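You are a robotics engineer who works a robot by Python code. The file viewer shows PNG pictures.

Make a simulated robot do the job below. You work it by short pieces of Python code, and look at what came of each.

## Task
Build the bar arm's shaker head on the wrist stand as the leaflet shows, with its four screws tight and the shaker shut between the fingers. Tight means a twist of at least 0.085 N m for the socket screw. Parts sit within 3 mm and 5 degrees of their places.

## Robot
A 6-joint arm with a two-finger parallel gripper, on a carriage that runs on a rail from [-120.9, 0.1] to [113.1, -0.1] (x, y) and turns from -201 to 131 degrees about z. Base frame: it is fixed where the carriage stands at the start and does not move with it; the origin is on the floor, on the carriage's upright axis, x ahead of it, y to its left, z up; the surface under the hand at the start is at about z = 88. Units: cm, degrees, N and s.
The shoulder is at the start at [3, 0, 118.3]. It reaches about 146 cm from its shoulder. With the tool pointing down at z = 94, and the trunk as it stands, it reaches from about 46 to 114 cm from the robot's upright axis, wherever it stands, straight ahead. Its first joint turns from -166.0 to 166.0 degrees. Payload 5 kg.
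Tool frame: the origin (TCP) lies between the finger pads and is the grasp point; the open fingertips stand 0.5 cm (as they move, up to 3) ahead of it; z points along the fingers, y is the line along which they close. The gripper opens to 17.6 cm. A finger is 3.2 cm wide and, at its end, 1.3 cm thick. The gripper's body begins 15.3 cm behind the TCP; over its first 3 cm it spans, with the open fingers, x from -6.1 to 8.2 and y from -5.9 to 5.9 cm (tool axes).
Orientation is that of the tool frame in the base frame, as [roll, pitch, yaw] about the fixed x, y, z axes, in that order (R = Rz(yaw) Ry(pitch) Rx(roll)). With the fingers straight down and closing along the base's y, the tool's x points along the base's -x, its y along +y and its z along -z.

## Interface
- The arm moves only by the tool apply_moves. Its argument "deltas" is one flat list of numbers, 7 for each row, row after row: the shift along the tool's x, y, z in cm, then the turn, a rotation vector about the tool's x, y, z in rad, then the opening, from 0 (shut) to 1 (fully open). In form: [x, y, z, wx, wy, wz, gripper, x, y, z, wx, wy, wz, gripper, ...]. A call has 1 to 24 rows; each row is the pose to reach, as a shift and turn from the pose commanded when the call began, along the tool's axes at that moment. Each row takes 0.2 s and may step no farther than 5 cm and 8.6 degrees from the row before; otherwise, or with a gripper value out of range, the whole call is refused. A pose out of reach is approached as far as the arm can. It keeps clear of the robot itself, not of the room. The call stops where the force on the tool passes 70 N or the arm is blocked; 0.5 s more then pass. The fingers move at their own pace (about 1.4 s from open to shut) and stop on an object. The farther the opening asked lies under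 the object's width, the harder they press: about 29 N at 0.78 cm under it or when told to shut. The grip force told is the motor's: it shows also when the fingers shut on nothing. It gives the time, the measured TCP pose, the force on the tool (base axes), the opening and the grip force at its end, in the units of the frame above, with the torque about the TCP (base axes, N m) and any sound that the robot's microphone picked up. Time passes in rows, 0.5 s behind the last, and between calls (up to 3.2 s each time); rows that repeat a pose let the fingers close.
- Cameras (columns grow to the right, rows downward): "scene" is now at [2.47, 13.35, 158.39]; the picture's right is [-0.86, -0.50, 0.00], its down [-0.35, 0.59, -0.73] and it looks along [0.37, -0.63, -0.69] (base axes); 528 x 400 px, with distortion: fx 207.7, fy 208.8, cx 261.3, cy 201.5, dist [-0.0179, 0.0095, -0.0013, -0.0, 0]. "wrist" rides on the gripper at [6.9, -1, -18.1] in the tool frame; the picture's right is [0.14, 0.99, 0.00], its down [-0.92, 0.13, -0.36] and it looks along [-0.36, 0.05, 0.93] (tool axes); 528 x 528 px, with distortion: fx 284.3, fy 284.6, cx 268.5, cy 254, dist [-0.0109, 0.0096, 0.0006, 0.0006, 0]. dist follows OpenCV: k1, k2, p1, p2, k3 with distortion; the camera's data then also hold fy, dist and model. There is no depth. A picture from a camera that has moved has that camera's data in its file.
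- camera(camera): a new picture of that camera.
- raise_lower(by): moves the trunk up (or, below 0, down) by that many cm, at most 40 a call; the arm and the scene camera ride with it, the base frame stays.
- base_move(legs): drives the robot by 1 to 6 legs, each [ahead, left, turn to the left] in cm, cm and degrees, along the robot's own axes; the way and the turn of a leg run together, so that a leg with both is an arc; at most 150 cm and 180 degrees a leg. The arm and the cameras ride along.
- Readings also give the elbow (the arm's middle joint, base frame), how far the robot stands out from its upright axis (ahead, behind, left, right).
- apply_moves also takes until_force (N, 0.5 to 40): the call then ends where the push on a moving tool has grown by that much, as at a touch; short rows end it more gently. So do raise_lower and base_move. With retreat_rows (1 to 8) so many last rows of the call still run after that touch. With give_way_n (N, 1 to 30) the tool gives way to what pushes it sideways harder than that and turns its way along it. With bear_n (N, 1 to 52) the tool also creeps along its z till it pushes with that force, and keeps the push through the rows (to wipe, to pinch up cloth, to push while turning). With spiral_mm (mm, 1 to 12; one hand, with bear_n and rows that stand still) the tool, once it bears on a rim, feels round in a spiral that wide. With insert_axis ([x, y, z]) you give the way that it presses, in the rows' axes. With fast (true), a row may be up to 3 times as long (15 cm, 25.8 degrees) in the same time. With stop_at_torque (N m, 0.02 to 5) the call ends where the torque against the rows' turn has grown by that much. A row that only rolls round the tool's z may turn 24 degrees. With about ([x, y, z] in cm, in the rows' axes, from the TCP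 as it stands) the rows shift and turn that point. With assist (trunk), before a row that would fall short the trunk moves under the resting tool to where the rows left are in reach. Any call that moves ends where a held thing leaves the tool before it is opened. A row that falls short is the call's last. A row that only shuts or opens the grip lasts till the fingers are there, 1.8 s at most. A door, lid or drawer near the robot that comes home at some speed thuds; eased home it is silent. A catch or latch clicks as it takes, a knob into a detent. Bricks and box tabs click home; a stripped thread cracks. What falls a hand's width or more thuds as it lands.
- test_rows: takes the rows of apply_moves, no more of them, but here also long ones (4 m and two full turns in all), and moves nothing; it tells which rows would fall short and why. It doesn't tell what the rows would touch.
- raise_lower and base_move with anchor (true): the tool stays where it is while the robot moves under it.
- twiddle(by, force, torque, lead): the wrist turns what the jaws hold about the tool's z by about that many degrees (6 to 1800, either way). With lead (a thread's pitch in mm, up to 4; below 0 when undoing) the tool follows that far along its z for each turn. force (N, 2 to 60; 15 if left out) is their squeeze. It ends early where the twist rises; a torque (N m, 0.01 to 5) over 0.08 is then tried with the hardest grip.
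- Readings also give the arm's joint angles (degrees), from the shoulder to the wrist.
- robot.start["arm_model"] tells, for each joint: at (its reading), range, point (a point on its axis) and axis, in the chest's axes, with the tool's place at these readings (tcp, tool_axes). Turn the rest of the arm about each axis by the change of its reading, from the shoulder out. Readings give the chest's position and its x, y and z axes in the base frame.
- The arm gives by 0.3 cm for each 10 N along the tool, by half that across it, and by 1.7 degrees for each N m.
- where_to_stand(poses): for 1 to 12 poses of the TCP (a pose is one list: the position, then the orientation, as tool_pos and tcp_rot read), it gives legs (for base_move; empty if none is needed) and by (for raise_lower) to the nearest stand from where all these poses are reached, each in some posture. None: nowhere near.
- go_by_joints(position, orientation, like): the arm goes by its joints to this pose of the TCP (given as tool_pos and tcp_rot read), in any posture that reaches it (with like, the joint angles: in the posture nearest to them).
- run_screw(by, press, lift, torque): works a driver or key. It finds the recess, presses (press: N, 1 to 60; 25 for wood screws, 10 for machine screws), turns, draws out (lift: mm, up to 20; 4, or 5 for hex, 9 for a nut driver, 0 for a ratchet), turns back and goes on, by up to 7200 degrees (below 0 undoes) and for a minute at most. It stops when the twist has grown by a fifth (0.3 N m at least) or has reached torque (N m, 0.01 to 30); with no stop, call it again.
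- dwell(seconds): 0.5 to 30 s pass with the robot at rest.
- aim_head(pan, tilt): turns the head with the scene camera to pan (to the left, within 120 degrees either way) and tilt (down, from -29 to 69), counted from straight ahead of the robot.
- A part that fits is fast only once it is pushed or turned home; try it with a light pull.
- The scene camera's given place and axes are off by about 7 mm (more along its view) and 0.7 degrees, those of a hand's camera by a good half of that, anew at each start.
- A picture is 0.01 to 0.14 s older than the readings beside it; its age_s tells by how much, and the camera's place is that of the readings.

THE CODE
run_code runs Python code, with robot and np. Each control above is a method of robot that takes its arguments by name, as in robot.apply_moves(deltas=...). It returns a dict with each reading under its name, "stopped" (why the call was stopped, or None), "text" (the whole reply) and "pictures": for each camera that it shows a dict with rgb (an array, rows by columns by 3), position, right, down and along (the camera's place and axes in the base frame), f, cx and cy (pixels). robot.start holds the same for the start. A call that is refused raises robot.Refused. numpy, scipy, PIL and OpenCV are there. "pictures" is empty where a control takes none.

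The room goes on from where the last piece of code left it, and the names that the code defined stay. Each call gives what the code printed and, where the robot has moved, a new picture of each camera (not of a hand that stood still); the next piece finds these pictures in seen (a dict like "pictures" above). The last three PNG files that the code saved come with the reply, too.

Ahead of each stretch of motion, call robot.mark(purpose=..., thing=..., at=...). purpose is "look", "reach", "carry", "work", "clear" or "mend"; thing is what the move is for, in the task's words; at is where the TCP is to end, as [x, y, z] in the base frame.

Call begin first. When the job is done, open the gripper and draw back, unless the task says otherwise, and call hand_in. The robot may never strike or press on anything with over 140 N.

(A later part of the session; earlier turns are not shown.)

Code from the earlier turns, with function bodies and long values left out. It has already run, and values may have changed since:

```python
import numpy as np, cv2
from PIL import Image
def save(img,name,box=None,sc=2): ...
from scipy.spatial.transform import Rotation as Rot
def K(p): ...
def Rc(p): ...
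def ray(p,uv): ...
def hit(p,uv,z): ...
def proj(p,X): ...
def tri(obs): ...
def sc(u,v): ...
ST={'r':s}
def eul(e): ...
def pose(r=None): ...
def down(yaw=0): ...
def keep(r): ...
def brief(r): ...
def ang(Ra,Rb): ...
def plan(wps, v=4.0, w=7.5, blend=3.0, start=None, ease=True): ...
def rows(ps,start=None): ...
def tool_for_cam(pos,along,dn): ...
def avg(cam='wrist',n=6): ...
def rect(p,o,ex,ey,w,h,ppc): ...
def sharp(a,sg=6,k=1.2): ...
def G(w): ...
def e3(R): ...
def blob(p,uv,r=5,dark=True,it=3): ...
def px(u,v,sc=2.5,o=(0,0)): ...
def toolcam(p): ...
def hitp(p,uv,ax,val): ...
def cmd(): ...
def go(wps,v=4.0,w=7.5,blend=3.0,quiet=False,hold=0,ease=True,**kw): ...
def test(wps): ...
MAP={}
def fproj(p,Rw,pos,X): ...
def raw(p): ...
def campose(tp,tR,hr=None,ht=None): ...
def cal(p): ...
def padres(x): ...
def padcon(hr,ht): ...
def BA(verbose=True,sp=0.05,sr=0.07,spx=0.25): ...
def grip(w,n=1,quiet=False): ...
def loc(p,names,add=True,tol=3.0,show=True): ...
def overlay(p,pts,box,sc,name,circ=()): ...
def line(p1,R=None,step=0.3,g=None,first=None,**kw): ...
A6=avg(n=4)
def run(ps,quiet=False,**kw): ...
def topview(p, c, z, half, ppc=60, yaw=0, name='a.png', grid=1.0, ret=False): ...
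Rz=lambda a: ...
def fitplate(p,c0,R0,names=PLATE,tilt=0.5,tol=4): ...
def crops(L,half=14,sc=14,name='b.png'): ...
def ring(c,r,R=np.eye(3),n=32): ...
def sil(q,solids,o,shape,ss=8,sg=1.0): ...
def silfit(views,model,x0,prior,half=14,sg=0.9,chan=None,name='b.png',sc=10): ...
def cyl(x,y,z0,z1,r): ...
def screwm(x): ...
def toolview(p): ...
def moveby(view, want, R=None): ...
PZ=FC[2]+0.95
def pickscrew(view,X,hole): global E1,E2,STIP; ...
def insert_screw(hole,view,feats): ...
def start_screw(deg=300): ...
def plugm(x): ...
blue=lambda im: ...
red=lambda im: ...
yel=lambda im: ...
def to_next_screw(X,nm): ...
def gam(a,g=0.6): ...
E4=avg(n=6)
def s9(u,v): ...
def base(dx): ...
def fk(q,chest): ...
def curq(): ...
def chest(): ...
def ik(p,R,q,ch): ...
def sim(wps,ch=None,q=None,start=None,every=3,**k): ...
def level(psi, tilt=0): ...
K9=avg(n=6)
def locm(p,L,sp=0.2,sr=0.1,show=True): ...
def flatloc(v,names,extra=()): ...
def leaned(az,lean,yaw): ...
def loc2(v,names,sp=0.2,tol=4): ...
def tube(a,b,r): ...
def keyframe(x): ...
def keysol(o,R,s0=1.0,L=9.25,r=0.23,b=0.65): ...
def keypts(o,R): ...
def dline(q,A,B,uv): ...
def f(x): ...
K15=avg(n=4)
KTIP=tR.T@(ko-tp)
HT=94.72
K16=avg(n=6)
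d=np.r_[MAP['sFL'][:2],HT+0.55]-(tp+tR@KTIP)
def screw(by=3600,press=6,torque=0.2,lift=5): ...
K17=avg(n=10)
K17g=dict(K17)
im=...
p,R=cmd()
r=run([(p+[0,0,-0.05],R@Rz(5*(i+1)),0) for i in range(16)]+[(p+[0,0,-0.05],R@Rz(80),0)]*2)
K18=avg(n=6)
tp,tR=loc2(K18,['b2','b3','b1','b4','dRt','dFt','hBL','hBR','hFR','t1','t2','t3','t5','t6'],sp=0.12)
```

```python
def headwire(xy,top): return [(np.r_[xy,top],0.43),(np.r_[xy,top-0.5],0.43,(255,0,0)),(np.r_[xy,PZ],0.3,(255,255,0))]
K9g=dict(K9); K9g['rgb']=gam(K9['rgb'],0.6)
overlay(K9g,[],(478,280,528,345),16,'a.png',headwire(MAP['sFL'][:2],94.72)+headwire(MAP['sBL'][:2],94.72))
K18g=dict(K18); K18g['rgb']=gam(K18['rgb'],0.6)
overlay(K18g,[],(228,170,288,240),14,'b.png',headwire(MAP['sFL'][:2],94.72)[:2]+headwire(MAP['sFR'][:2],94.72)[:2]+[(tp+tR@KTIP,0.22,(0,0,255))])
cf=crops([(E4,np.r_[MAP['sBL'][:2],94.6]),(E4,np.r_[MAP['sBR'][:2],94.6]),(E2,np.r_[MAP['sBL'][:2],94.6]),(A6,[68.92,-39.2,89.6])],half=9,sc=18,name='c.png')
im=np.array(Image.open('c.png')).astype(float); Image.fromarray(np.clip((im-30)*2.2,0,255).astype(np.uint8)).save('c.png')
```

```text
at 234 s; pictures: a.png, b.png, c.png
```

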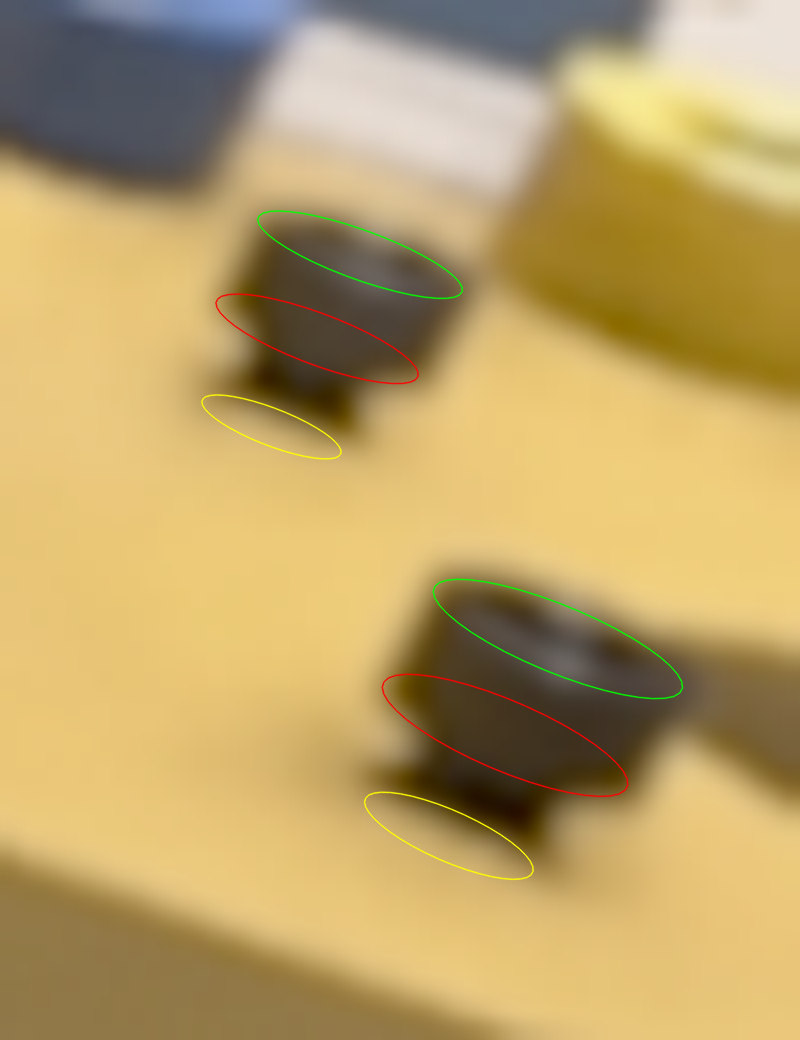

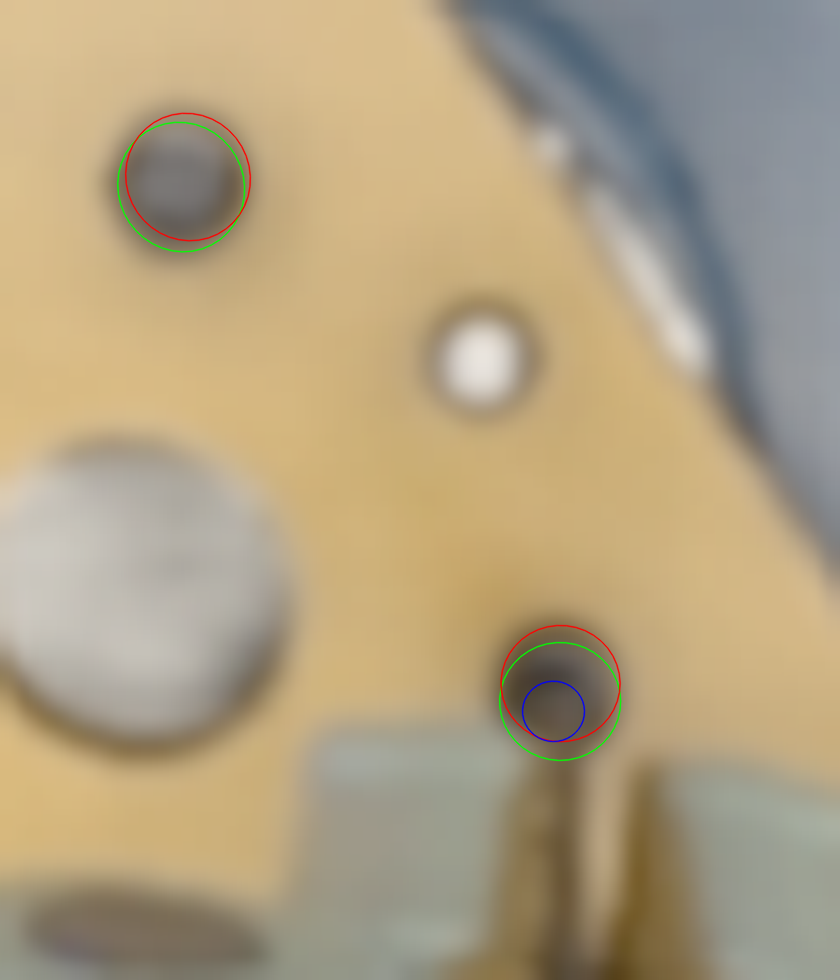

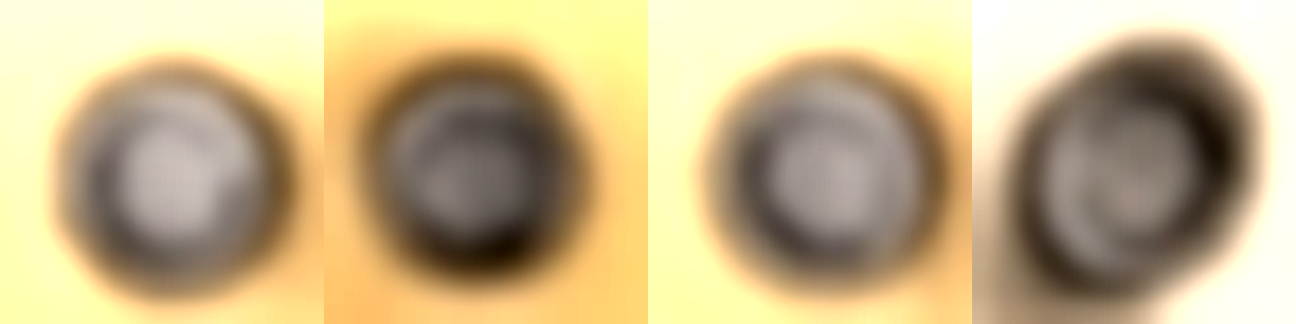

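```python
KF=['b2','b3','b1','b4','dRt','dFt','hBL','hBR','hFR','t1','t2','t3','t5','t6']
def tipnow(hole,n=4):
    v=avg(n=n); fe=[f for f in KF if f!='h'+hole]+(['hFL'] if hole!='FL' else []); 
    import io,contextlib
    with contextlib.redirect_stdout(io.StringIO()): tp,tR=loc2(v,fe,sp=0.1,tol=2.0)
    t=tp+tR@KTIP; print('tip',t,'off',(t-MAP['s'+hole])[:2],'rot',e3(tR)); return v,t
p,R=cmd(); pc=p+[-0.02,0.10,0.0]
ps=[]
for i in range(22):
    rr=0.13*np.sin(np.pi*(i+1)/22.5)**0.7; a=2*np.pi*i/6.3
    ps.append((pc+[rr*np.cos(a),rr*np.sin(a),0],R@Rz(6*(i+1)),0))
ps+=[(pc,ps[-1][1],0)]*2
r=run(ps); K19,t=tipnow('FL')
```

```text
{'time': 239.1, 'stopped': None, 'tool_pos': [46.7, -48.3, 103.96], 'tcp_rot': [179.6, 0.3, 3.8], 'ft_force': [1.3, -2.9, 0.8], 'moment': [-0.12, 0.05, 0.02], 'width': 0.5, 'gripper_force': 25.8, 'joint angles': [33.9, 41.8, 0.0, 87.7, -0.8, 50.4, 142.8]}
  > joints allow a turn about the tool's z of: [30.0, -310.0]
tip [ 46.68 -48.41  94.43] off [0.06 0.06] rot [179.57   0.3    3.67]
at 239 s; pictures: scene, wrist
```

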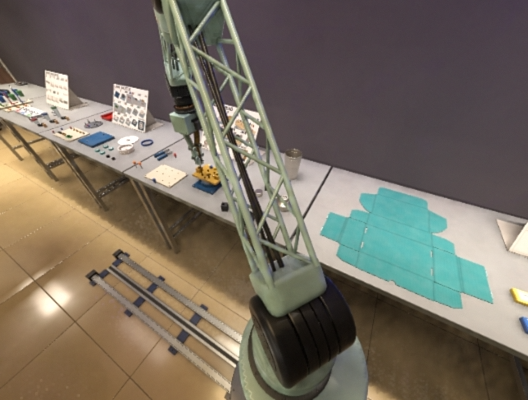

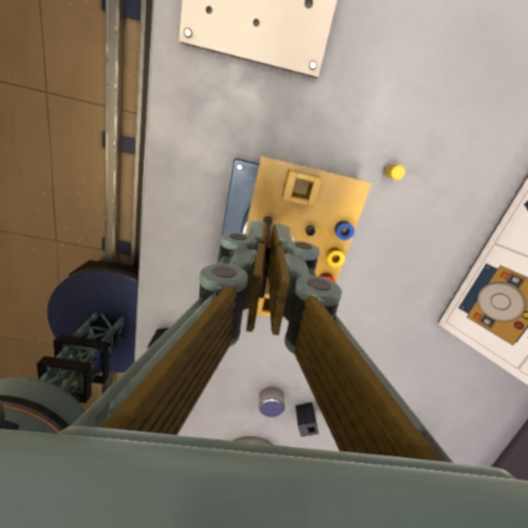

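```python
robot.mark(purpose='work',thing='socket screw',at=[46.63,-48.46,103.6])
p,R=cmd(); print(p,e3(R))
TILT=R@down(e3(R)[2]+180).T; print(np.degrees(Rot.from_matrix(TILT).as_rotvec()))
def rollrows(p,R,deg,step):
    n=int(np.ceil(abs(deg)/step)); return [(p,R@Rz(deg*(i+1)/n),0) for i in range(n)]
def back(dxy=(0,0),up=0.65,deg=300):
    p,R=cmd(); p1=p+[dxy[0],dxy[1],up]
    ps=[(p1,R,0)]*2+rollrows(p1,R,-deg,23.5); return run(ps,quiet=True)
r=back((0.0,-0.05)); brief(r); v,t=tipnow('FL')
```

```text
[ 46.75 -48.27 104.15] [179.68   0.51   3.6 ]
[-0.35  0.49  0.  ]
{'time': 243.2, 'stopped': None, 'tool_pos': [46.72, -48.53, 104.63], 'tcp_rot': [179.5, 0.0, -56.5], 'ft_force': [0.1, -0.2, 0.8], 'moment': [0.04, 0.05, 0.02], 'width': 0.5, 'gripper_force': 25.8, 'joint angles': [34.0, 41.6, 0.0, 87.2, -0.7, 51.3, -157.1]}
  > joints allow a turn about the tool's z of: [330.0, -10.0]
tip [ 46.63 -48.45  95.12] off [0.01 0.02] rot [179.47  -0.08 -56.57]
at 243 s; pictures: scene, wrist
```

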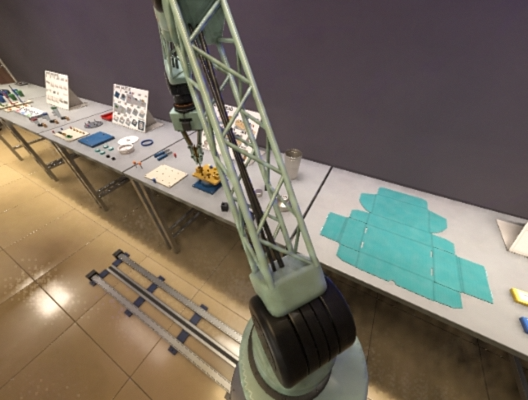

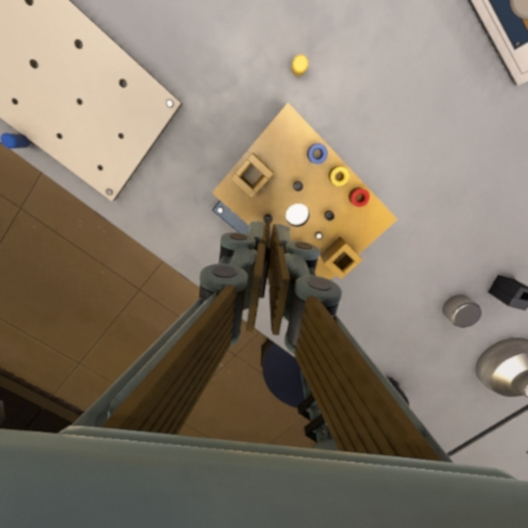

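```python
p,R=cmd(); R=R@Rz(-2.5); ZC=p[2]-t[2]   # commanded z minus tip z
p1=p+[-0.01,-0.02,94.46-t[2]]
r=run([(p+[-0.01,-0.02,-0.25],R,0),(p1+[0,0,0.15],R,0),(p1,R,0),(p1,R,0),(p1,R,0)])
v,t2=tipnow('FL')
```

```text
{'time': 244.4, 'stopped': None, 'tool_pos': [46.87, -48.37, 103.86], 'tcp_rot': [179.3, -0.2, -53.6], 'ft_force': [0.7, -1.6, -0.6], 'moment': [-0.19, -0.05, 0.03], 'width': 0.5, 'gripper_force': 25.7, 'joint angles': [33.9, 41.9, 0.0, 87.7, -0.9, 50.4, -159.7]}
  > mean force: [0.1, -1.54, -0.4]
  > joints allow a turn about the tool's z of: [330.0, -10.0]
tip [ 46.64 -48.53  94.38] off [ 0.02 -0.07] rot [179.28  -0.25 -53.75]
at 244 s; pictures: scene, wrist
```

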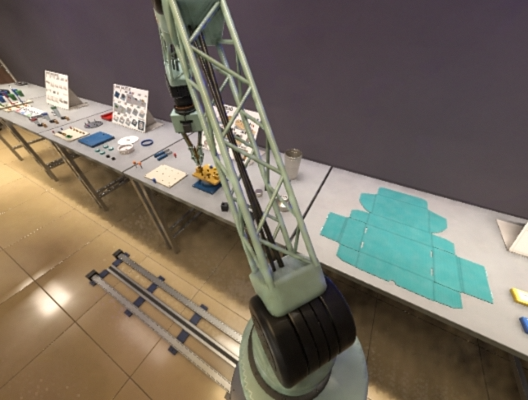

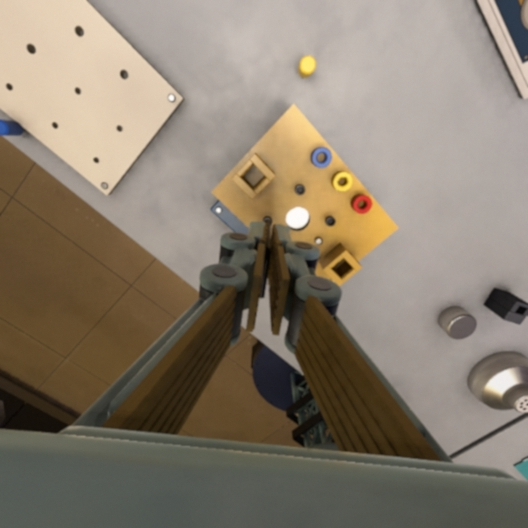

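```python
def fwd(deg=302.5,dz=-0.13,step=21,tq=0.12,dxy=(0,0)):
    p,R=cmd(); p1=p+[dxy[0],dxy[1],dz]
    ps=[(p1,R,0)]+rollrows(p1,R,deg,step); ps+=[ps[-1]]*2
    r=run(ps,quiet=True,stop_at_torque=tq); return r
r=fwd(dxy=(0,-0.04)); brief(r); v,t=tipnow('FL'); print(cmd()[0])
```

```text
{'time': 248.7, 'stopped': None, 'tool_pos': [46.77, -48.52, 103.81], 'tcp_rot': [-179.8, 0.4, 4.1], 'ft_force': [-0.3, 0.0, 0.6], 'moment': [-0.03, -0.02, -0.01], 'width': 0.5, 'gripper_force': 25.4, 'joint angles': [34.2, 42.2, 0.0, 87.1, -0.2, 51.2, 141.6]}
  > mean force: [-0.37, 0.15, -1.82]
  > joints allow a turn about the tool's z of: [30.0, -310.0]
tip [ 46.61 -48.48  94.25] off [-0.01 -0.02] rot [-179.8     0.39    4.06]
[ 46.74 -48.38 104.01]
at 249 s; pictures: scene, wrist
```

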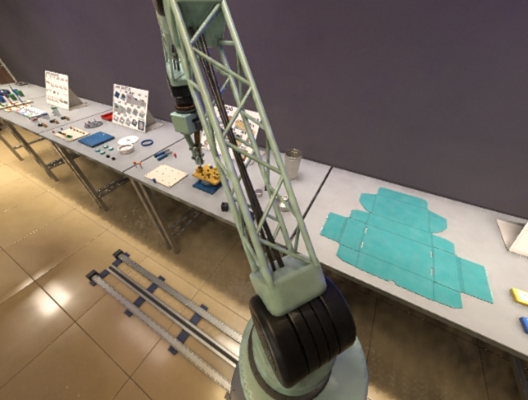

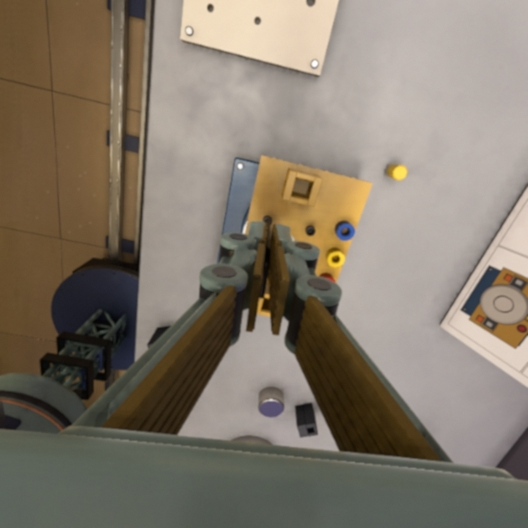

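```python
def reenter(deg=302.5,up=0.68):
    p,R=cmd(); p1=p+[0,0,up]
    ps=[(p1,R,0)]*2+rollrows(p1,R,-deg,23.5); R1=ps[-1][1]
    ps+=[(p1+[0,0,-0.2],R1,0),(p+[0,0,0.22],R1,0),(p+[0,0,0.05],R1,0)]+[(p,R1,0)]*3
    return run(ps,quiet=True)
def mf(r): return np.array(r.get('mean force',r['ft_force']))
def circle(n=14,step=5,rad=0.12):
    p,R=cmd(); ps=[]
    for i in range(n):
        rr=rad*np.sin(np.pi*(i+1)/(n+0.5))**0.6; a=2*np.pi*i/6.3
        ps.append((p+[rr*np.cos(a),rr*np.sin(a),0],R@Rz(step*(i+1)),0))
    ps+=[(p,ps[-1][1],0)]*2; return run(ps,quiet=True,stop_at_torque=0.15)
def cycles(hole,n,step=21,dz=-0.075):
    for k in range(n):
        r=reenter(); f1=mf(r)
        if r['stopped'] or f1[2]>4.5: print('not in',f1,r['stopped']); return r
        r=fwd(dz=dz,step=step); f2=mf(r); print(k,'in',f1,'end',f2,r['moment'],r['joint angles'][-1],end=' '); tipnow(hole,2)
        if r['stopped']: return r
    return r
r=cycles('FL',2)
```

```text
0 in [-0.71 -0.33 -0.46] end [-0.58 -0.32 -1.79] [-0.11, 0.03, 0.03] 141.9 tip [ 46.64 -48.47  94.22] off [ 0.01 -0.01] rot [179.82   0.58   4.31]
1 in [ 0.26 -0.88 -0.45] end [-0.29 -0.06 -1.4 ] [0.01, -0.16, -0.03] 141.7 tip [ 46.65 -48.5   94.22] off [ 0.02 -0.03] rot [-179.81    0.61    4.18]
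at 268 s; pictures: scene, wrist
```

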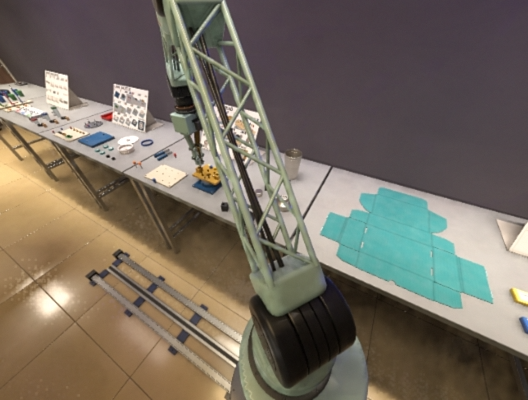

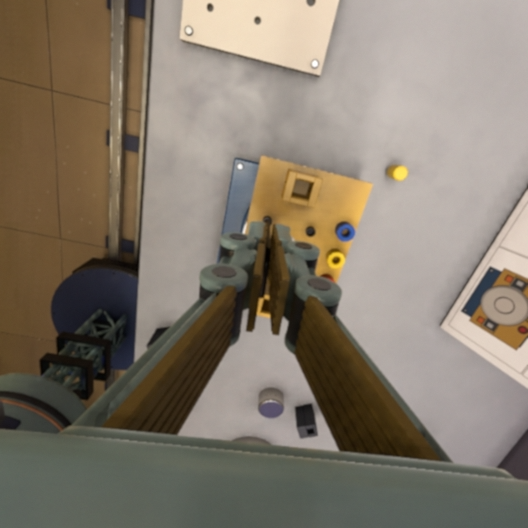

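```python
r=cycles('FL',4,step=14.5,dz=-0.07); print(cmd()[0],pose()[0])
```

```text
{'time': 276.7, 'stopped': 'stopped in row 16: the torque grew by the amount asked; the commanded pose is now the measured one', 'tool_pos': [46.77, -48.43, 103.69], 'tcp_rot': [-179.7, -0.3, 118.1], 'ft_force': [-0.7, -0.3, 0.0], 'moment': [-0.01, -0.02, 0.0], 'width': 0.5, 'gripper_force': 25.5, 'joint angles': [34.2, 42.2, 0.0, 87.4, -0.2, 50.8, 27.7]}
  > joints allow a turn about the tool's z of: [140.0, -200.0]
  > stopped in row 16: the torque grew by the amount asked; the commanded pose is now the measured one
0 in [-0.66 -0.45 -0.17] end [-0.7 -0.3  0. ] [-0.01, -0.02, 0.0] 27.7 tip [ 46.58 -48.5   94.1 ] off [-0.04 -0.04] rot [-179.72   -0.33  118.11]
[ 46.77 -48.43 103.69] [ 46.77 -48.43 103.69]
at 277 s; pictures: scene, wrist
```

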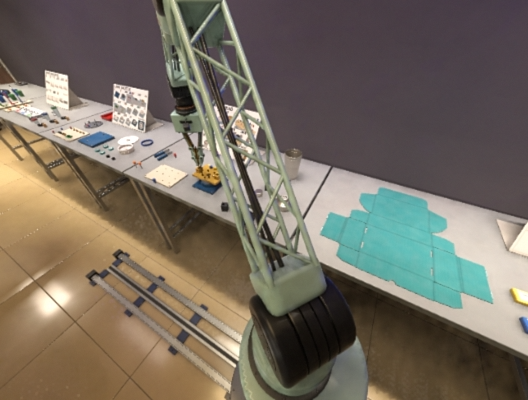

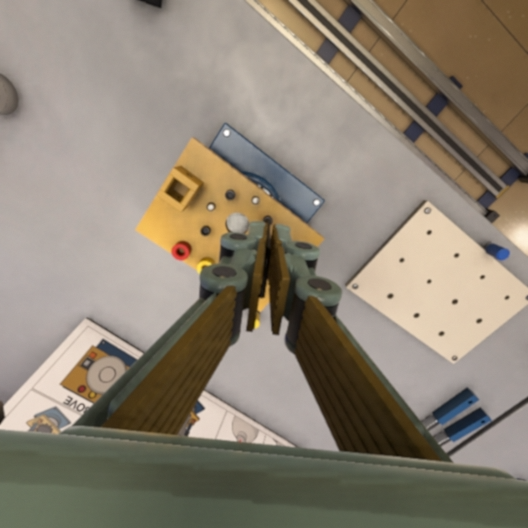

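```python
def creep(deg,step=2.0,hold=3):
    p,R=cmd(); ps=rollrows(p,R,deg,step); ps+=[ps[-1]]*hold
    r=run(ps,quiet=True); print('j7',r['joint angles'][-1],'cmd yaw',e3(cmd()[1])[2].round(1),'yaw',r['tcp_rot'][2],'M',r['moment'],'F',mf(r),'w',r['width'],r['gripper_force'],[l for l in r['text'].split('\n') if 'sound' in l or 'heard' in l]); return r
r=creep(6)
if r['moment'][2]<0.15: r=creep(6)
if r['moment'][2]<0.15: r=creep(6)
```

```text
j7 33.6 cmd yaw 112.1 yaw 112.1 M [0.0, -0.02, 0.03] F [ 0.54 -0.04  0.  ] w 0.5 25.3 []
j7 39.5 cmd yaw 106.1 yaw 106.4 M [-0.03, 0.06, 0.23] F [-0.83  0.19 -0.09] w 0.55 25.7 []
at 279 s; pictures: scene, wrist
```

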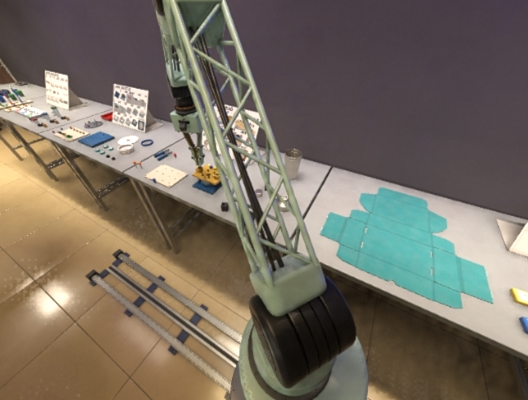

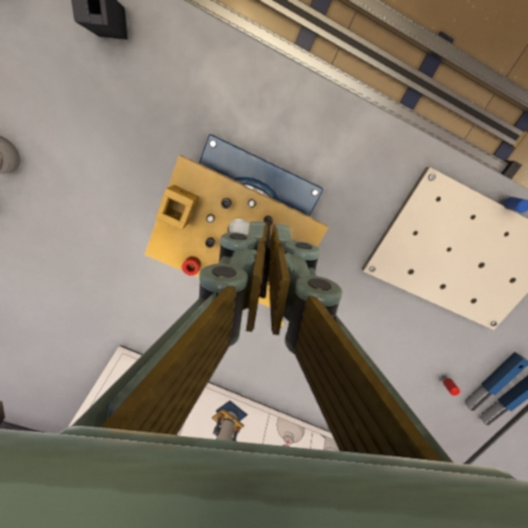

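```python
r=keep(robot.dwell(seconds=0.5)); print('held twist',r['moment'])
def next_hole(hole,yaw=122):
    p,R=cmd(); y0=e3(R)[2]-180; y0=(y0+230)%360-230
    robot.mark(purpose='carry',thing='hex key',at=[float(MAP['s'+hole][0]),float(MAP['s'+hole][1]),104.7])
    tgt=np.r_[MAP['s'+hole][:2]+[0.05,0.0],HT+0.45+9.6]
    R1=R@Rz(-7); ps=[(p,R1,0),(p+[0,0,0.3],R1,0),(p+[0,0,1.0],R1,0),(p+[0,0,1.6],R1,0)]
    n=max(6,int(np.ceil((yaw-y0-7)/20))); a=p+[0,0,1.6]; b=tgt+[0,0,0.5]
    for i in range(n):
        u=(i+1)/n; uu=u*u*(3-2*u); ps.append((a+(b-a)*uu,down(y0+7+(yaw-y0-7)*u),0))
    ps+=[(tgt,down(yaw),0)]*2
    r=run(ps,fast=True); return tipnow(hole)
v,t=next_hole('BR',118)
overlay(v,[],(238,188,298,248),12,'a.png',headwire(MAP['sBR'][:2],94.72)[:2]+[(t,0.22,(0,0,255))])
```

```text
held twist [-0.08, 0.09, 0.15]
{'time': 283.2, 'stopped': None, 'tool_pos': [42.14, -52.91, 104.75], 'tcp_rot': [-179.9, -0.2, -62.4], 'ft_force': [0.5, -0.9, -1.2], 'moment': [0.01, 0.02, -0.03], 'width': 0.49, 'gripper_force': 25.4, 'joint angles': [38.5, 40.7, 0.0, 89.1, 0.1, 50.0, -156.2]}
  > joints allow a turn about the tool's z of: [320.0, -10.0]
tip [ 42.27 -52.87  95.1 ] off [0.04 0.  ] rot [179.99  -0.23 -62.48]
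at 283 s; pictures: scene, wrist, a.png
```

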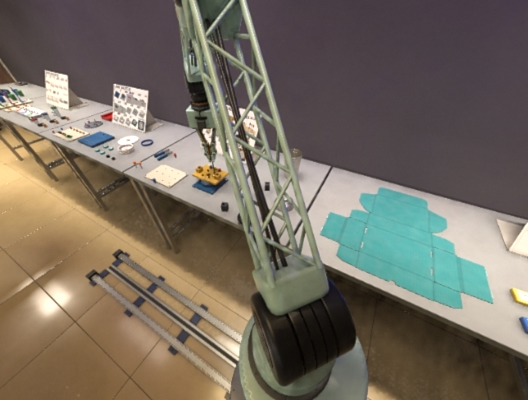

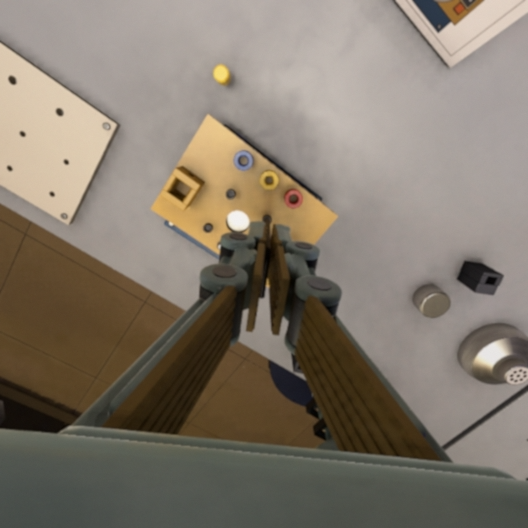

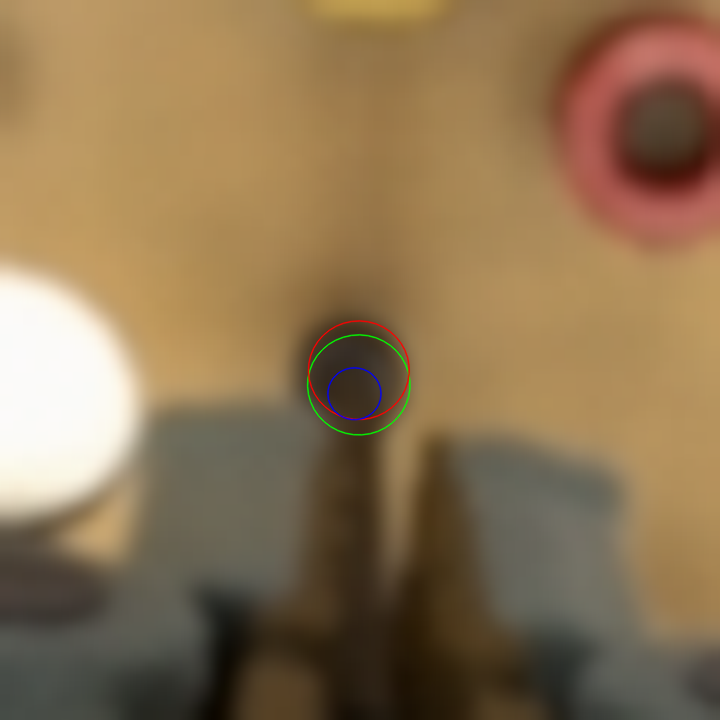

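```python
def engage(hole,t,dxy=(0,0)):
    robot.mark(purpose='work',thing='socket screw',at=[float(MAP['s'+hole][0]),float(MAP['s'+hole][1]),103.7])
    p,R=cmd(); p1=p+[dxy[0],dxy[1],94.47-t[2]]; n=15
    ps=[(p+[dxy[0],dxy[1],-0.25],R,0),(p1+[0,0,0.12],R,0),(p1,R,0)]
    for i in range(n):
        rr=0.12*np.sin(np.pi*(i+1)/(n+0.5))**0.6; a=2*np.pi*i/5.7
        ps.append((p1+[rr*np.cos(a),rr*np.sin(a),0],R@Rz(5*(i+1)),0))
    ps+=[(p1,ps[-1][1],0)]*3
    r=run(ps,quiet=True); print(mf(r),r['joint angles'][-1],end=' '); v,t=tipnow(hole); return r,t
r,t=engage('BR',t)
```

```text
[ 0.14  0.11 -0.21] -81.3 tip [ 42.24 -52.92  94.4 ] off [ 0.02 -0.04] rot [-179.96   -0.08 -136.97]
at 288 s; pictures: scene, wrist
```

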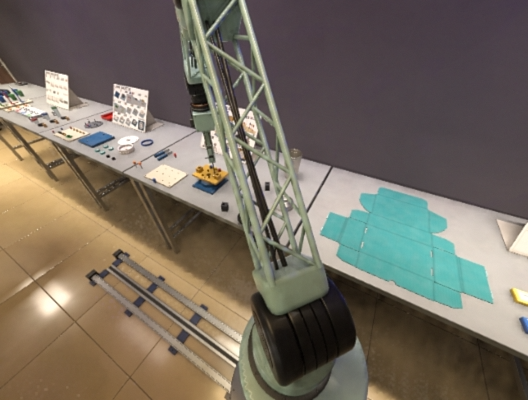

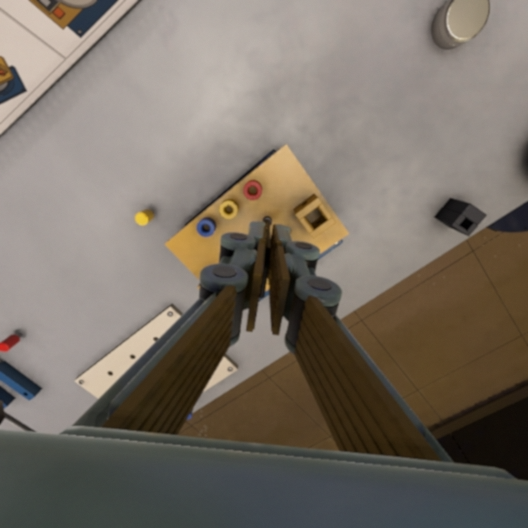

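```python
def run_down(hole):
    j7=ST['r']['joint angles'][-1]
    r=fwd(deg=143-j7,dz=-0.13); print('first',mf(r),end=' '); tipnow(hole,2)
    if not r['stopped']: r=cycles(hole,2,step=21,dz=-0.07)
    if not r['stopped'] and mf(r)[2]<4.5: r=cycles(hole,3,step=14.5,dz=-0.07)
    return r
def tighten():
    for d in(8,4,3,3,3,3):
        r=creep(d)
        if r['moment'][2]>0.17 or r['width']>0.545: break
    m=[r['moment'][2],keep(robot.dwell(seconds=0.5))['moment'][2]]; print('twist',m); return m
r=run_down('BR')
if r['stopped'] and 'torque' in r['stopped']: m=tighten()
```

```text
first [0.07 1.49 0.03] tip [ 42.1  -52.93  94.37] off [-0.12 -0.05] rot [179.8    0.25  -1.31]
0 in [-0.01  1.12 -0.02] end [-0.48  1.74 -0.63] [0.24, 0.16, -0.02] 142.6 tip [ 42.11 -52.9   94.27] off [-0.11 -0.03] rot [-179.99    0.07   -1.03]
not in [0.05 0.39 7.53] None
at 306 s; pictures: scene, wrist
```

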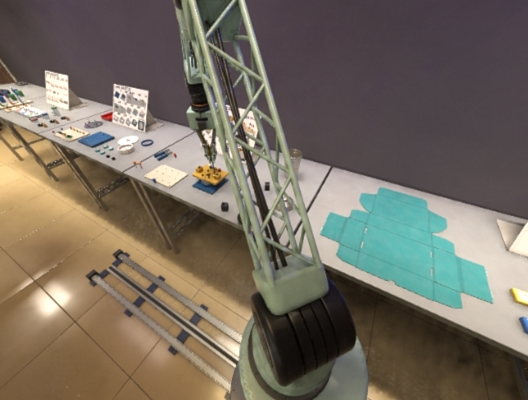

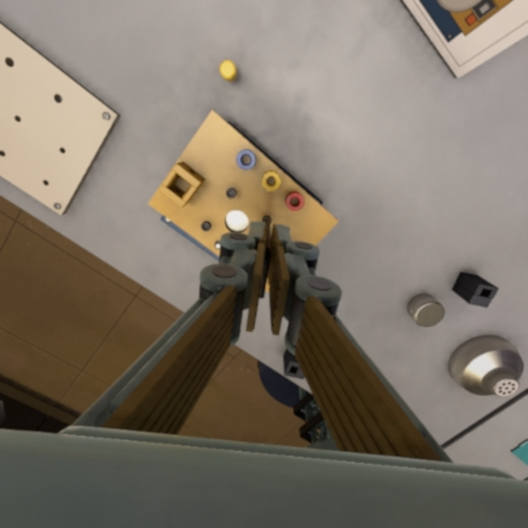

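```python
def refind(hole):
    for n,st in((8,1.0),(14,5),(14,5)):
        r=circle(n,st,0.1); print('circle',mf(r))
        if r['stopped'] or mf(r)[2]<3: return r,True
    return r,False
def cycles(hole,n,step=21,dz=-0.075):
    for k in range(n):
        r=reenter(); f1=mf(r)
        if r['stopped']: return r
        if f1[2]>4.0:
            r,ok=refind(hole)
            if not ok or r['stopped']: return r
            f1=mf(r)
        r=fwd(deg=143-r['joint angles'][-1],dz=dz,step=step,dxy=np.clip(f1[:2]*0.02,-0.04,0.04)); f2=mf(r); print(k,'in',f1,'end',f2,r['moment'],r['joint angles'][-1],end=' '); tipnow(hole,2)
        if r['stopped']: return r
    return r
p,R=cmd(); ST['cmd']=(p+[0,0.05,0],R); run([(cmd()[0],R,0)],quiet=True)
r,ok=refind('BR')
if ok and not r['stopped']:
    r=fwd(deg=143-r['joint angles'][-1],dz=-0.07); print(mf(r),end=' '); tipnow('BR',2)
    if not r['stopped']: r=cycles('BR',3,step=14.5,dz=-0.07)
if r['stopped'] and 'torque' in r['stopped']: m=tighten()
```

```text
circle [0.9 0.3 6. ]
circle [-1.5  1.8  7.1]
circle [1. 1. 6.]
at 315 s; pictures: scene, wrist
```

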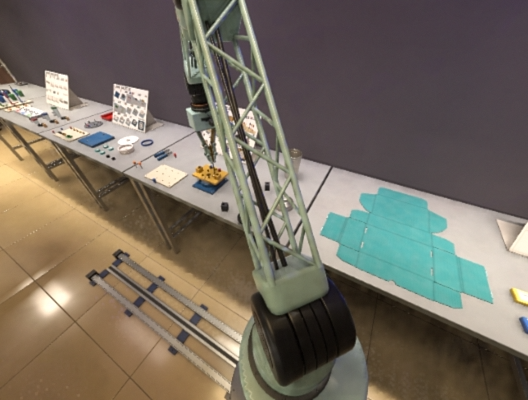

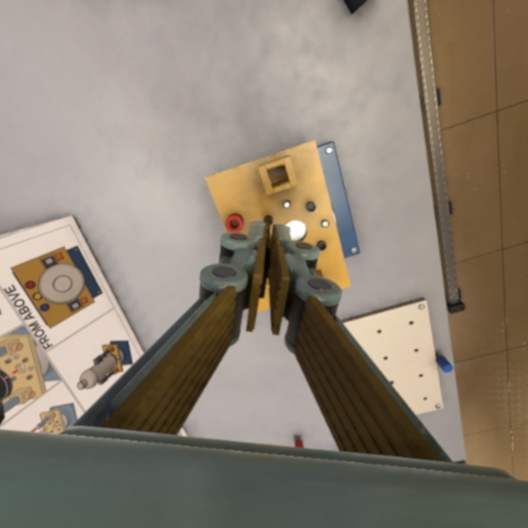

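```python
v,t=tipnow('BR',8); print(cmd()[0],pose()[0],ST['r']['moment'])
vg=dict(v); vg['rgb']=gam(v['rgb'],0.6)
overlay(vg,[],(248,198,288,238),18,'a.png',headwire(MAP['sBR'][:2],94.58)[:2]+[(t,0.22,(0,0,255))])
im=np.hstack([np.array(Image.fromarray(gam(q['rgb'][205:305,250:285],0.5)).resize((35*9,100*9),Image.LANCZOS)) for q in(K16,K17,v)]); Image.fromarray(im).save('b.png')
```

```text
tip [ 42.16 -52.95  94.56] off [-0.06 -0.07] rot [-179.97   -0.09  152.89]
[ 42.27 -52.83 103.94] [ 42.25 -52.98 104.09] [0.11, 0.03, 0.0]
at 315 s; pictures: a.png, b.png
```

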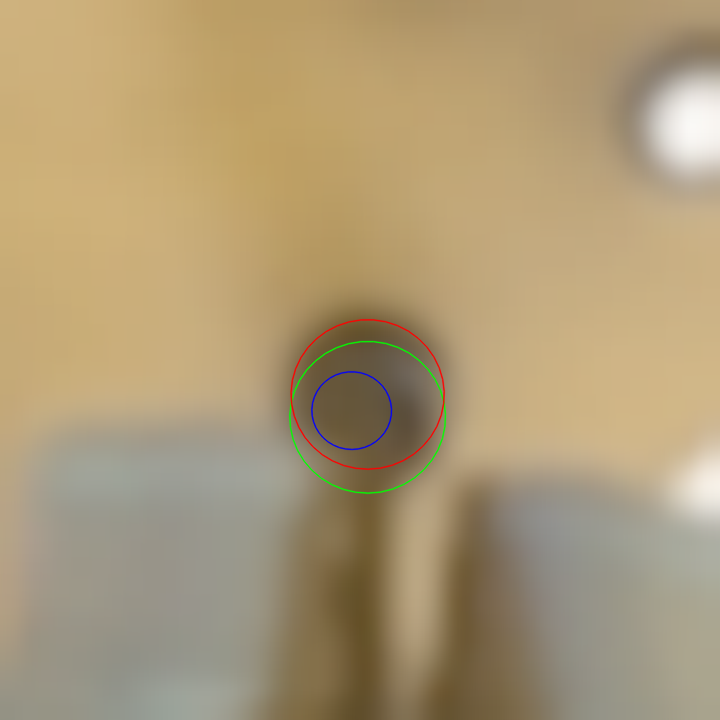

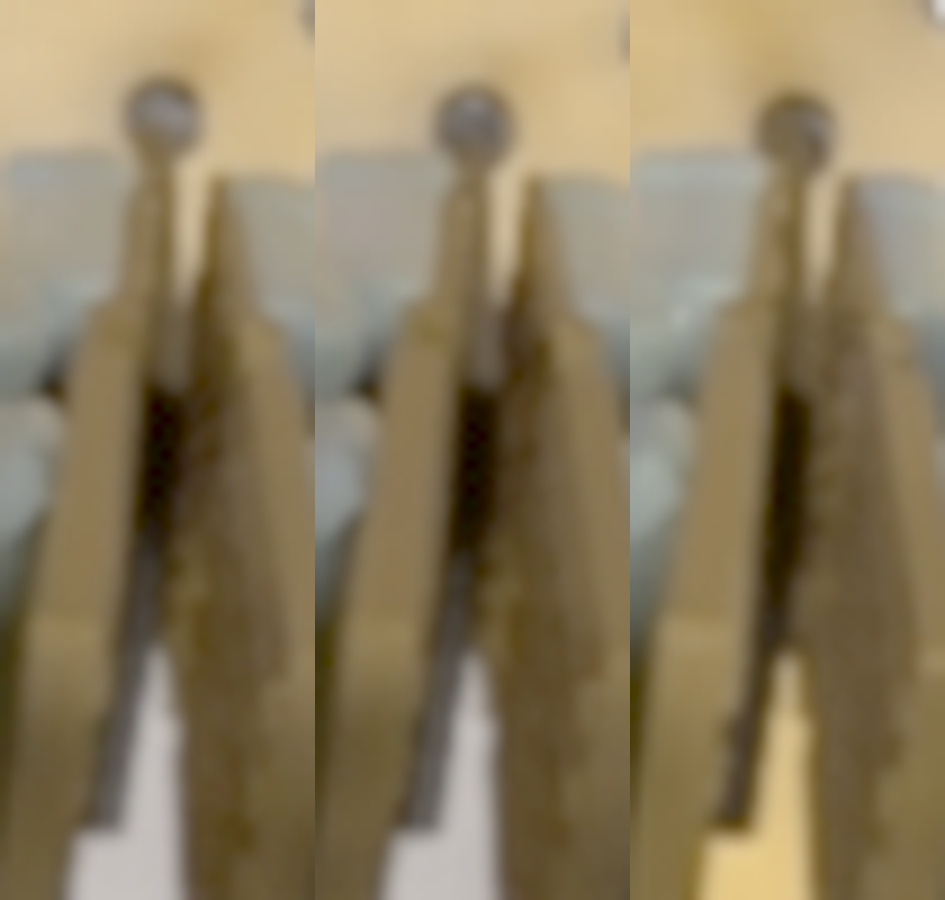

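```python
p,R=cmd(); ST['cmd']=(p,R); p1=p+[0.09,0.10,0]
run([(p1+[0,0,0.15],R,0),(p1,R,0)],quiet=True)
r=circle(14,5,0.1); print(mf(r),r['joint angles'][-1]); v,t=tipnow('BR')
```

```text
[-0.4  0.2  3.2] 59.1
tip [ 42.26 -52.88  94.46] off [ 0.04 -0.  ] rot [179.75   0.29  82.62]
at 319 s; pictures: scene, wrist
```

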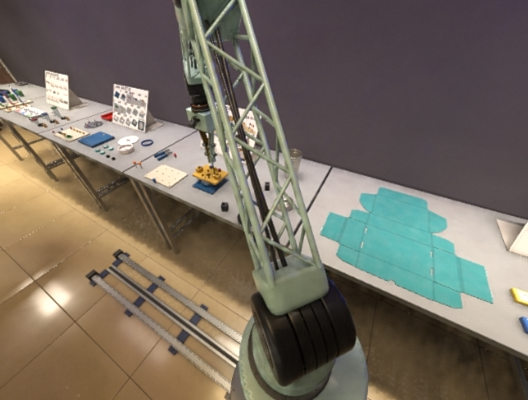

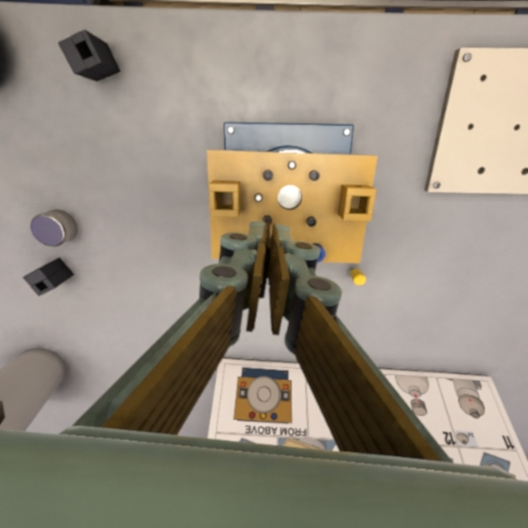

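```python
p,R=cmd(); ST['cmd']=(p,R); p1=p+[0,0,-0.1]; ps=[]
for i in range(16):
    rr=0.07*np.sin(np.pi*(i+1)/16.5)**0.6; a=2*np.pi*i/6.3
    ps.append((p1+[rr*np.cos(a),rr*np.sin(a),0],R@Rz(5.2*(i+1)),0))
ps+=[(p1,ps[-1][1],0)]*3
r=run(ps,quiet=True,stop_at_torque=0.12); print(mf(r),r['joint angles'][-1],r['moment']); v,t=tipnow('BR'); print(cmd()[0],pose()[0])
```

```text
[-0.42 -0.55  0.22] 142.1 [-0.02, 0.05, 0.0]
tip [ 42.26 -52.87  94.18] off [0.04 0.01] rot [179.53  -0.24  -0.37]
[ 42.36 -52.73 103.84] [ 42.25 -52.79 103.7 ]
at 323 s; pictures: scene, wrist
```

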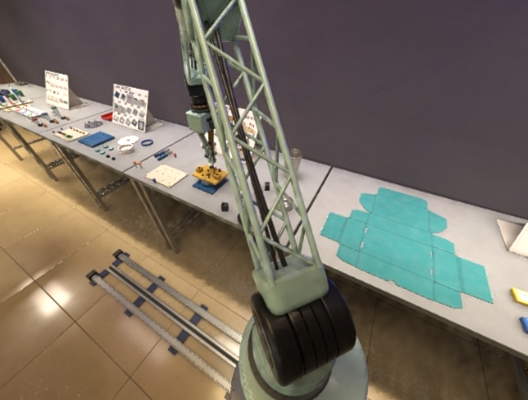

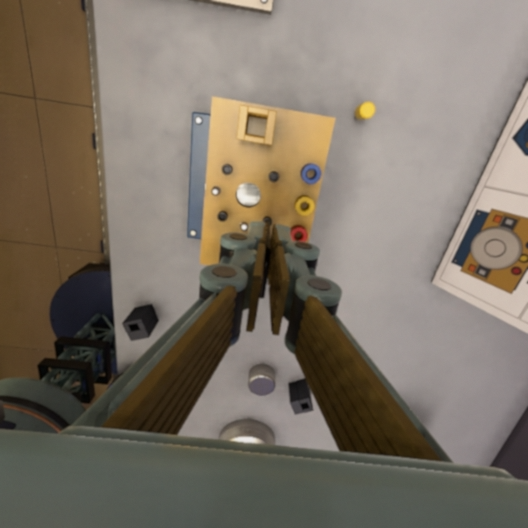

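```python
def stroke(hole,step,dz=-0.07):
    p,R=cmd(); back(deg=302.5,up=0.68); v,t=tipnow(hole,3)
    d=-(t-MAP['s'+hole]); d[2]=0; d=np.clip(d*0.8,-0.12,0.12); q,R=cmd(); p1=p+d
    r=run([(q+d+[0,0,-0.15],R,0),(p1+[0,0,0.25],R,0),(p1+[0,0,0.08],R,0)]+[(p1,R,0)]*3,quiet=True); f1=mf(r); print('in',f1)
    if f1[2]>3.0:
        r,ok=refind(hole)
        if not ok or r['stopped']: return r,False
    r=fwd(deg=143-r['joint angles'][-1],dz=dz,step=step); print('end',mf(r),r['joint angles'][-1],end=' '); tipnow(hole,2)
    return r,not r['stopped']
for k in range(4):
    r,ok=stroke('BR',21 if k==0 else 14.5)
    if not ok: break
if r['stopped'] and 'torque' in r['stopped']: m=tighten()
```

```text
tip [ 42.33 -52.76  94.76] off [0.1  0.12] rot [179.87  -0.19 -58.1 ]
in [ 0.58 -0.44 -0.12]
end [-0.66  1.47 -1.81] 142.6 tip [ 42.13 -52.91  94.14] off [-0.09 -0.04] rot [179.59  -0.05  -0.92]
tip [ 42.25 -52.95  94.77] off [ 0.02 -0.07] rot [-179.76   -0.12  -59.  ]
in [0.48 1.29 0.02]
end [ 0.24 -0.26 -2.84] 142.8 tip [ 42.13 -52.86  94.03] off [-0.09  0.01] rot [179.73  -0.16  -1.36]
tip [ 42.21 -52.83  94.61] off [-0.01  0.05] rot [179.89  -0.15 -59.6 ]
in [-0.35  1.17  0.27]
{'time': 350.9, 'stopped': 'stopped in row 10: the torque grew by the amount asked; the commanded pose is now the measured one', 'tool_pos': [42.26, -52.96, 103.55], 'tcp_rot': [-179.9, 0.0, -166.3], 'ft_force': [-0.3, -0.5, -0.3], 'moment': [0.04, -0.06, -0.01], 'width': 0.49, 'gripper_force': 25.8, 'joint angles': [38.3, 41.2, 0.0, 89.6, -0.2, 49.0, -52.0]}
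  > joints allow a turn about the tool's z of: [220.0, -120.0]
  > stopped in row 10: the torque grew by the amount asked; the commanded pose is now the measured one
end [-0.3 -0.5 -0.3] -52.0 tip [ 42.14 -52.89  93.94] off [-0.08 -0.02] rot [-179.88    0.06 -166.27]
j7 -43.8 cmd yaw -174.3 yaw -174.5 M [0.04, 0.01, 0.03] F [0.23 0.12 0.23] w 0.49 25.2 []
j7 -39.9 cmd yaw -178.3 yaw -178.3 M [-0.04, 0.04, 0.19] F [0.57 0.11 0.24] w 0.51 25.0 []
twist [0.19, 0.11]
at 354 s; pictures: scene, wrist
```

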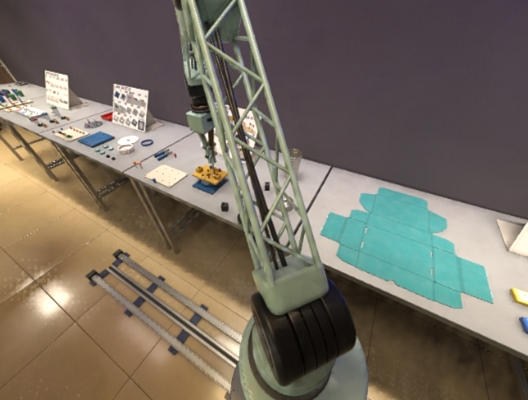

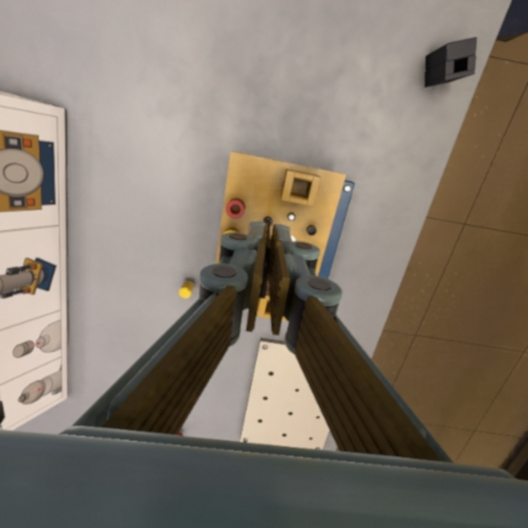

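```python
r=creep(3)
if r['moment'][2]>0.15:
    v,t=next_hole('BL',120); d=-(t-MAP['sBL'])[:2]
    r,t=engage('BL',t,np.clip(d,-0.15,0.15))
```

```text
j7 -37.1 cmd yaw 178.7 yaw 178.5 M [-0.15, -0.01, 0.24] F [ 0.87 -0.52  0.28] w 0.51 26.1 []
{'time': 358.0, 'stopped': None, 'tool_pos': [46.54, -52.71, 104.6], 'tcp_rot': [179.9, -0.3, -60.5], 'ft_force': [-0.3, 1.1, -0.8], 'moment': [-0.02, 0.01, 0.02], 'width': 0.44, 'gripper_force': 25.3, 'joint angles': [36.6, 43.2, 0.0, 83.6, -0.2, 53.0, -156.1]}
  > joints allow a turn about the tool's z of: [320.0, -10.0]
tip [ 46.56 -52.81  95.14] off [-0.07  0.07] rot [179.95  -0.3  -60.45]
[-1.54  0.06 -0.23] -81.0 tip [ 46.56 -52.89  94.56] off [-0.08  0.  ] rot [-179.92   -0.34 -135.35]
at 362 s; pictures: scene, wrist
```

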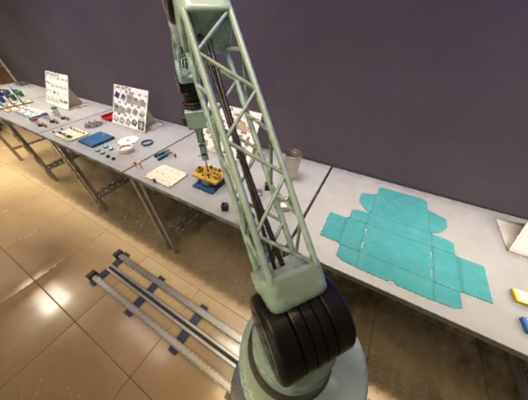

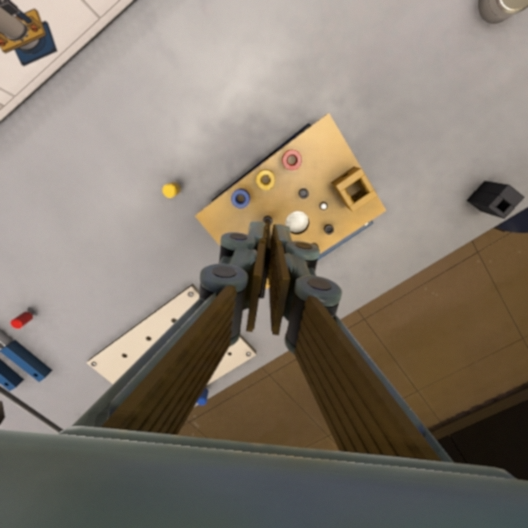

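```python
MAP['hFL'][2]=94.15; MAP['hBR'][2]=94.15
def finish(hole):
    r=fwd(deg=143-ST['r']['joint angles'][-1],dz=-0.15); print('first',mf(r),end=' '); tipnow(hole,2); ok=not r['stopped']; k=0
    while ok and k<6:
        r,ok=stroke(hole,21 if k<2 else 14.5); k+=1
    return r
def tighten():
    for d in(11,3,3,3,3,3):
        r=creep(d)
        if r['moment'][2]>0.2: break
    m=[r['moment'][2],keep(robot.dwell(seconds=0.5))['moment'][2]]; print('twist',m); return m
r=finish('BL')
if r['stopped'] and 'torque' in r['stopped']: m=tighten()
v=avg(n=4)
im=np.hstack([np.array(Image.fromarray(gam(q['rgb'][205:305,250:285],0.5)).resize((35*9,100*9),Image.LANCZOS)) for q in(K16,v)]); Image.fromarray(im).save('b.png')
```

```text
first [-0.66  0.21 -2.52] tip [ 46.59 -52.89  94.41] off [-0.04 -0.  ] rot [179.84   0.14   0.87]
tip [ 46.7  -52.94  95.02] off [ 0.07 -0.05] rot [-179.97   -0.01  -57.14]
in [ 0.06 -0.24 -0.22]
end [-0.28  0.08 -2.47] 142.9 tip [ 46.58 -52.91  94.3 ] off [-0.05 -0.02] rot [179.99   0.13   0.47]
tip [ 46.62 -52.87  94.95] off [-0.01  0.01] rot [179.91  -0.04 -57.6 ]
in [0.23 0.12 0.08]
end [ 0.65 -0.06 -2.08] 142.6 tip [ 46.58 -52.89  94.26] off [-0.05 -0.01] rot [179.71   0.02   0.87]
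tip [ 46.64 -52.83  94.82] off [0.01 0.06] rot [-179.8    -0.12  -57.25]
in [-0.41  0.96  0.13]
end [-0.76  1.08  0.16] 142.9 tip [ 46.59 -52.93  94.28] off [-0.04 -0.04] rot [179.75  -0.33   0.34]
tip [ 46.62 -52.9   94.82] off [-0.01 -0.01] rot [179.96  -0.27 -57.52]
in [-0.42  0.87 -0.32]
end [-1.46  1.03  0.19] 142.2 tip [ 46.57 -52.92  94.09] off [-0.06 -0.03] rot [179.78  -0.29   0.98]
tip [ 46.62 -52.93  94.77] off [-0.01 -0.04] rot [179.95  -0.18 -57.07]
in [0.19 1.17 0.48]
{'time': 412.6, 'stopped': 'stopped in row 6: the torque grew by the amount asked; the commanded pose is now the measured one', 'tool_pos': [46.56, -52.8, 103.57], 'tcp_rot': [-179.7, -0.4, -104.8], 'ft_force': [-0.1, 0.1, 0.1], 'moment': [-0.03, 0.05, -0.01], 'width': 0.44, 'gripper_force': 25.8, 'joint angles': [36.5, 43.7, 0.0, 84.0, -0.3, 51.9, -111.7]}
  > joints allow a turn about the tool's z of: [280.0, -60.0]
  > stopped in row 6: the torque grew by the amount asked; the commanded pose is now the measured one
end [-0.1  0.1  0.1] -111.7 tip [ 46.59 -52.92  94.08] off [-0.04 -0.03] rot [-179.79   -0.33 -104.77]
j7 -100.7 cmd yaw -115.8 yaw -115.9 M [0.0, -0.09, 0.2] F [ 0.19 -0.57  0.04] w 0.49 26.2 []
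j7 -97.6 cmd yaw -118.8 yaw -118.8 M [0.04, -0.08, 0.26] F [ 0.65 -0.92 -0.16] w 0.49 25.7 []
twist [0.26, 0.22]
at 416 s; pictures: scene, wrist, b.png
```

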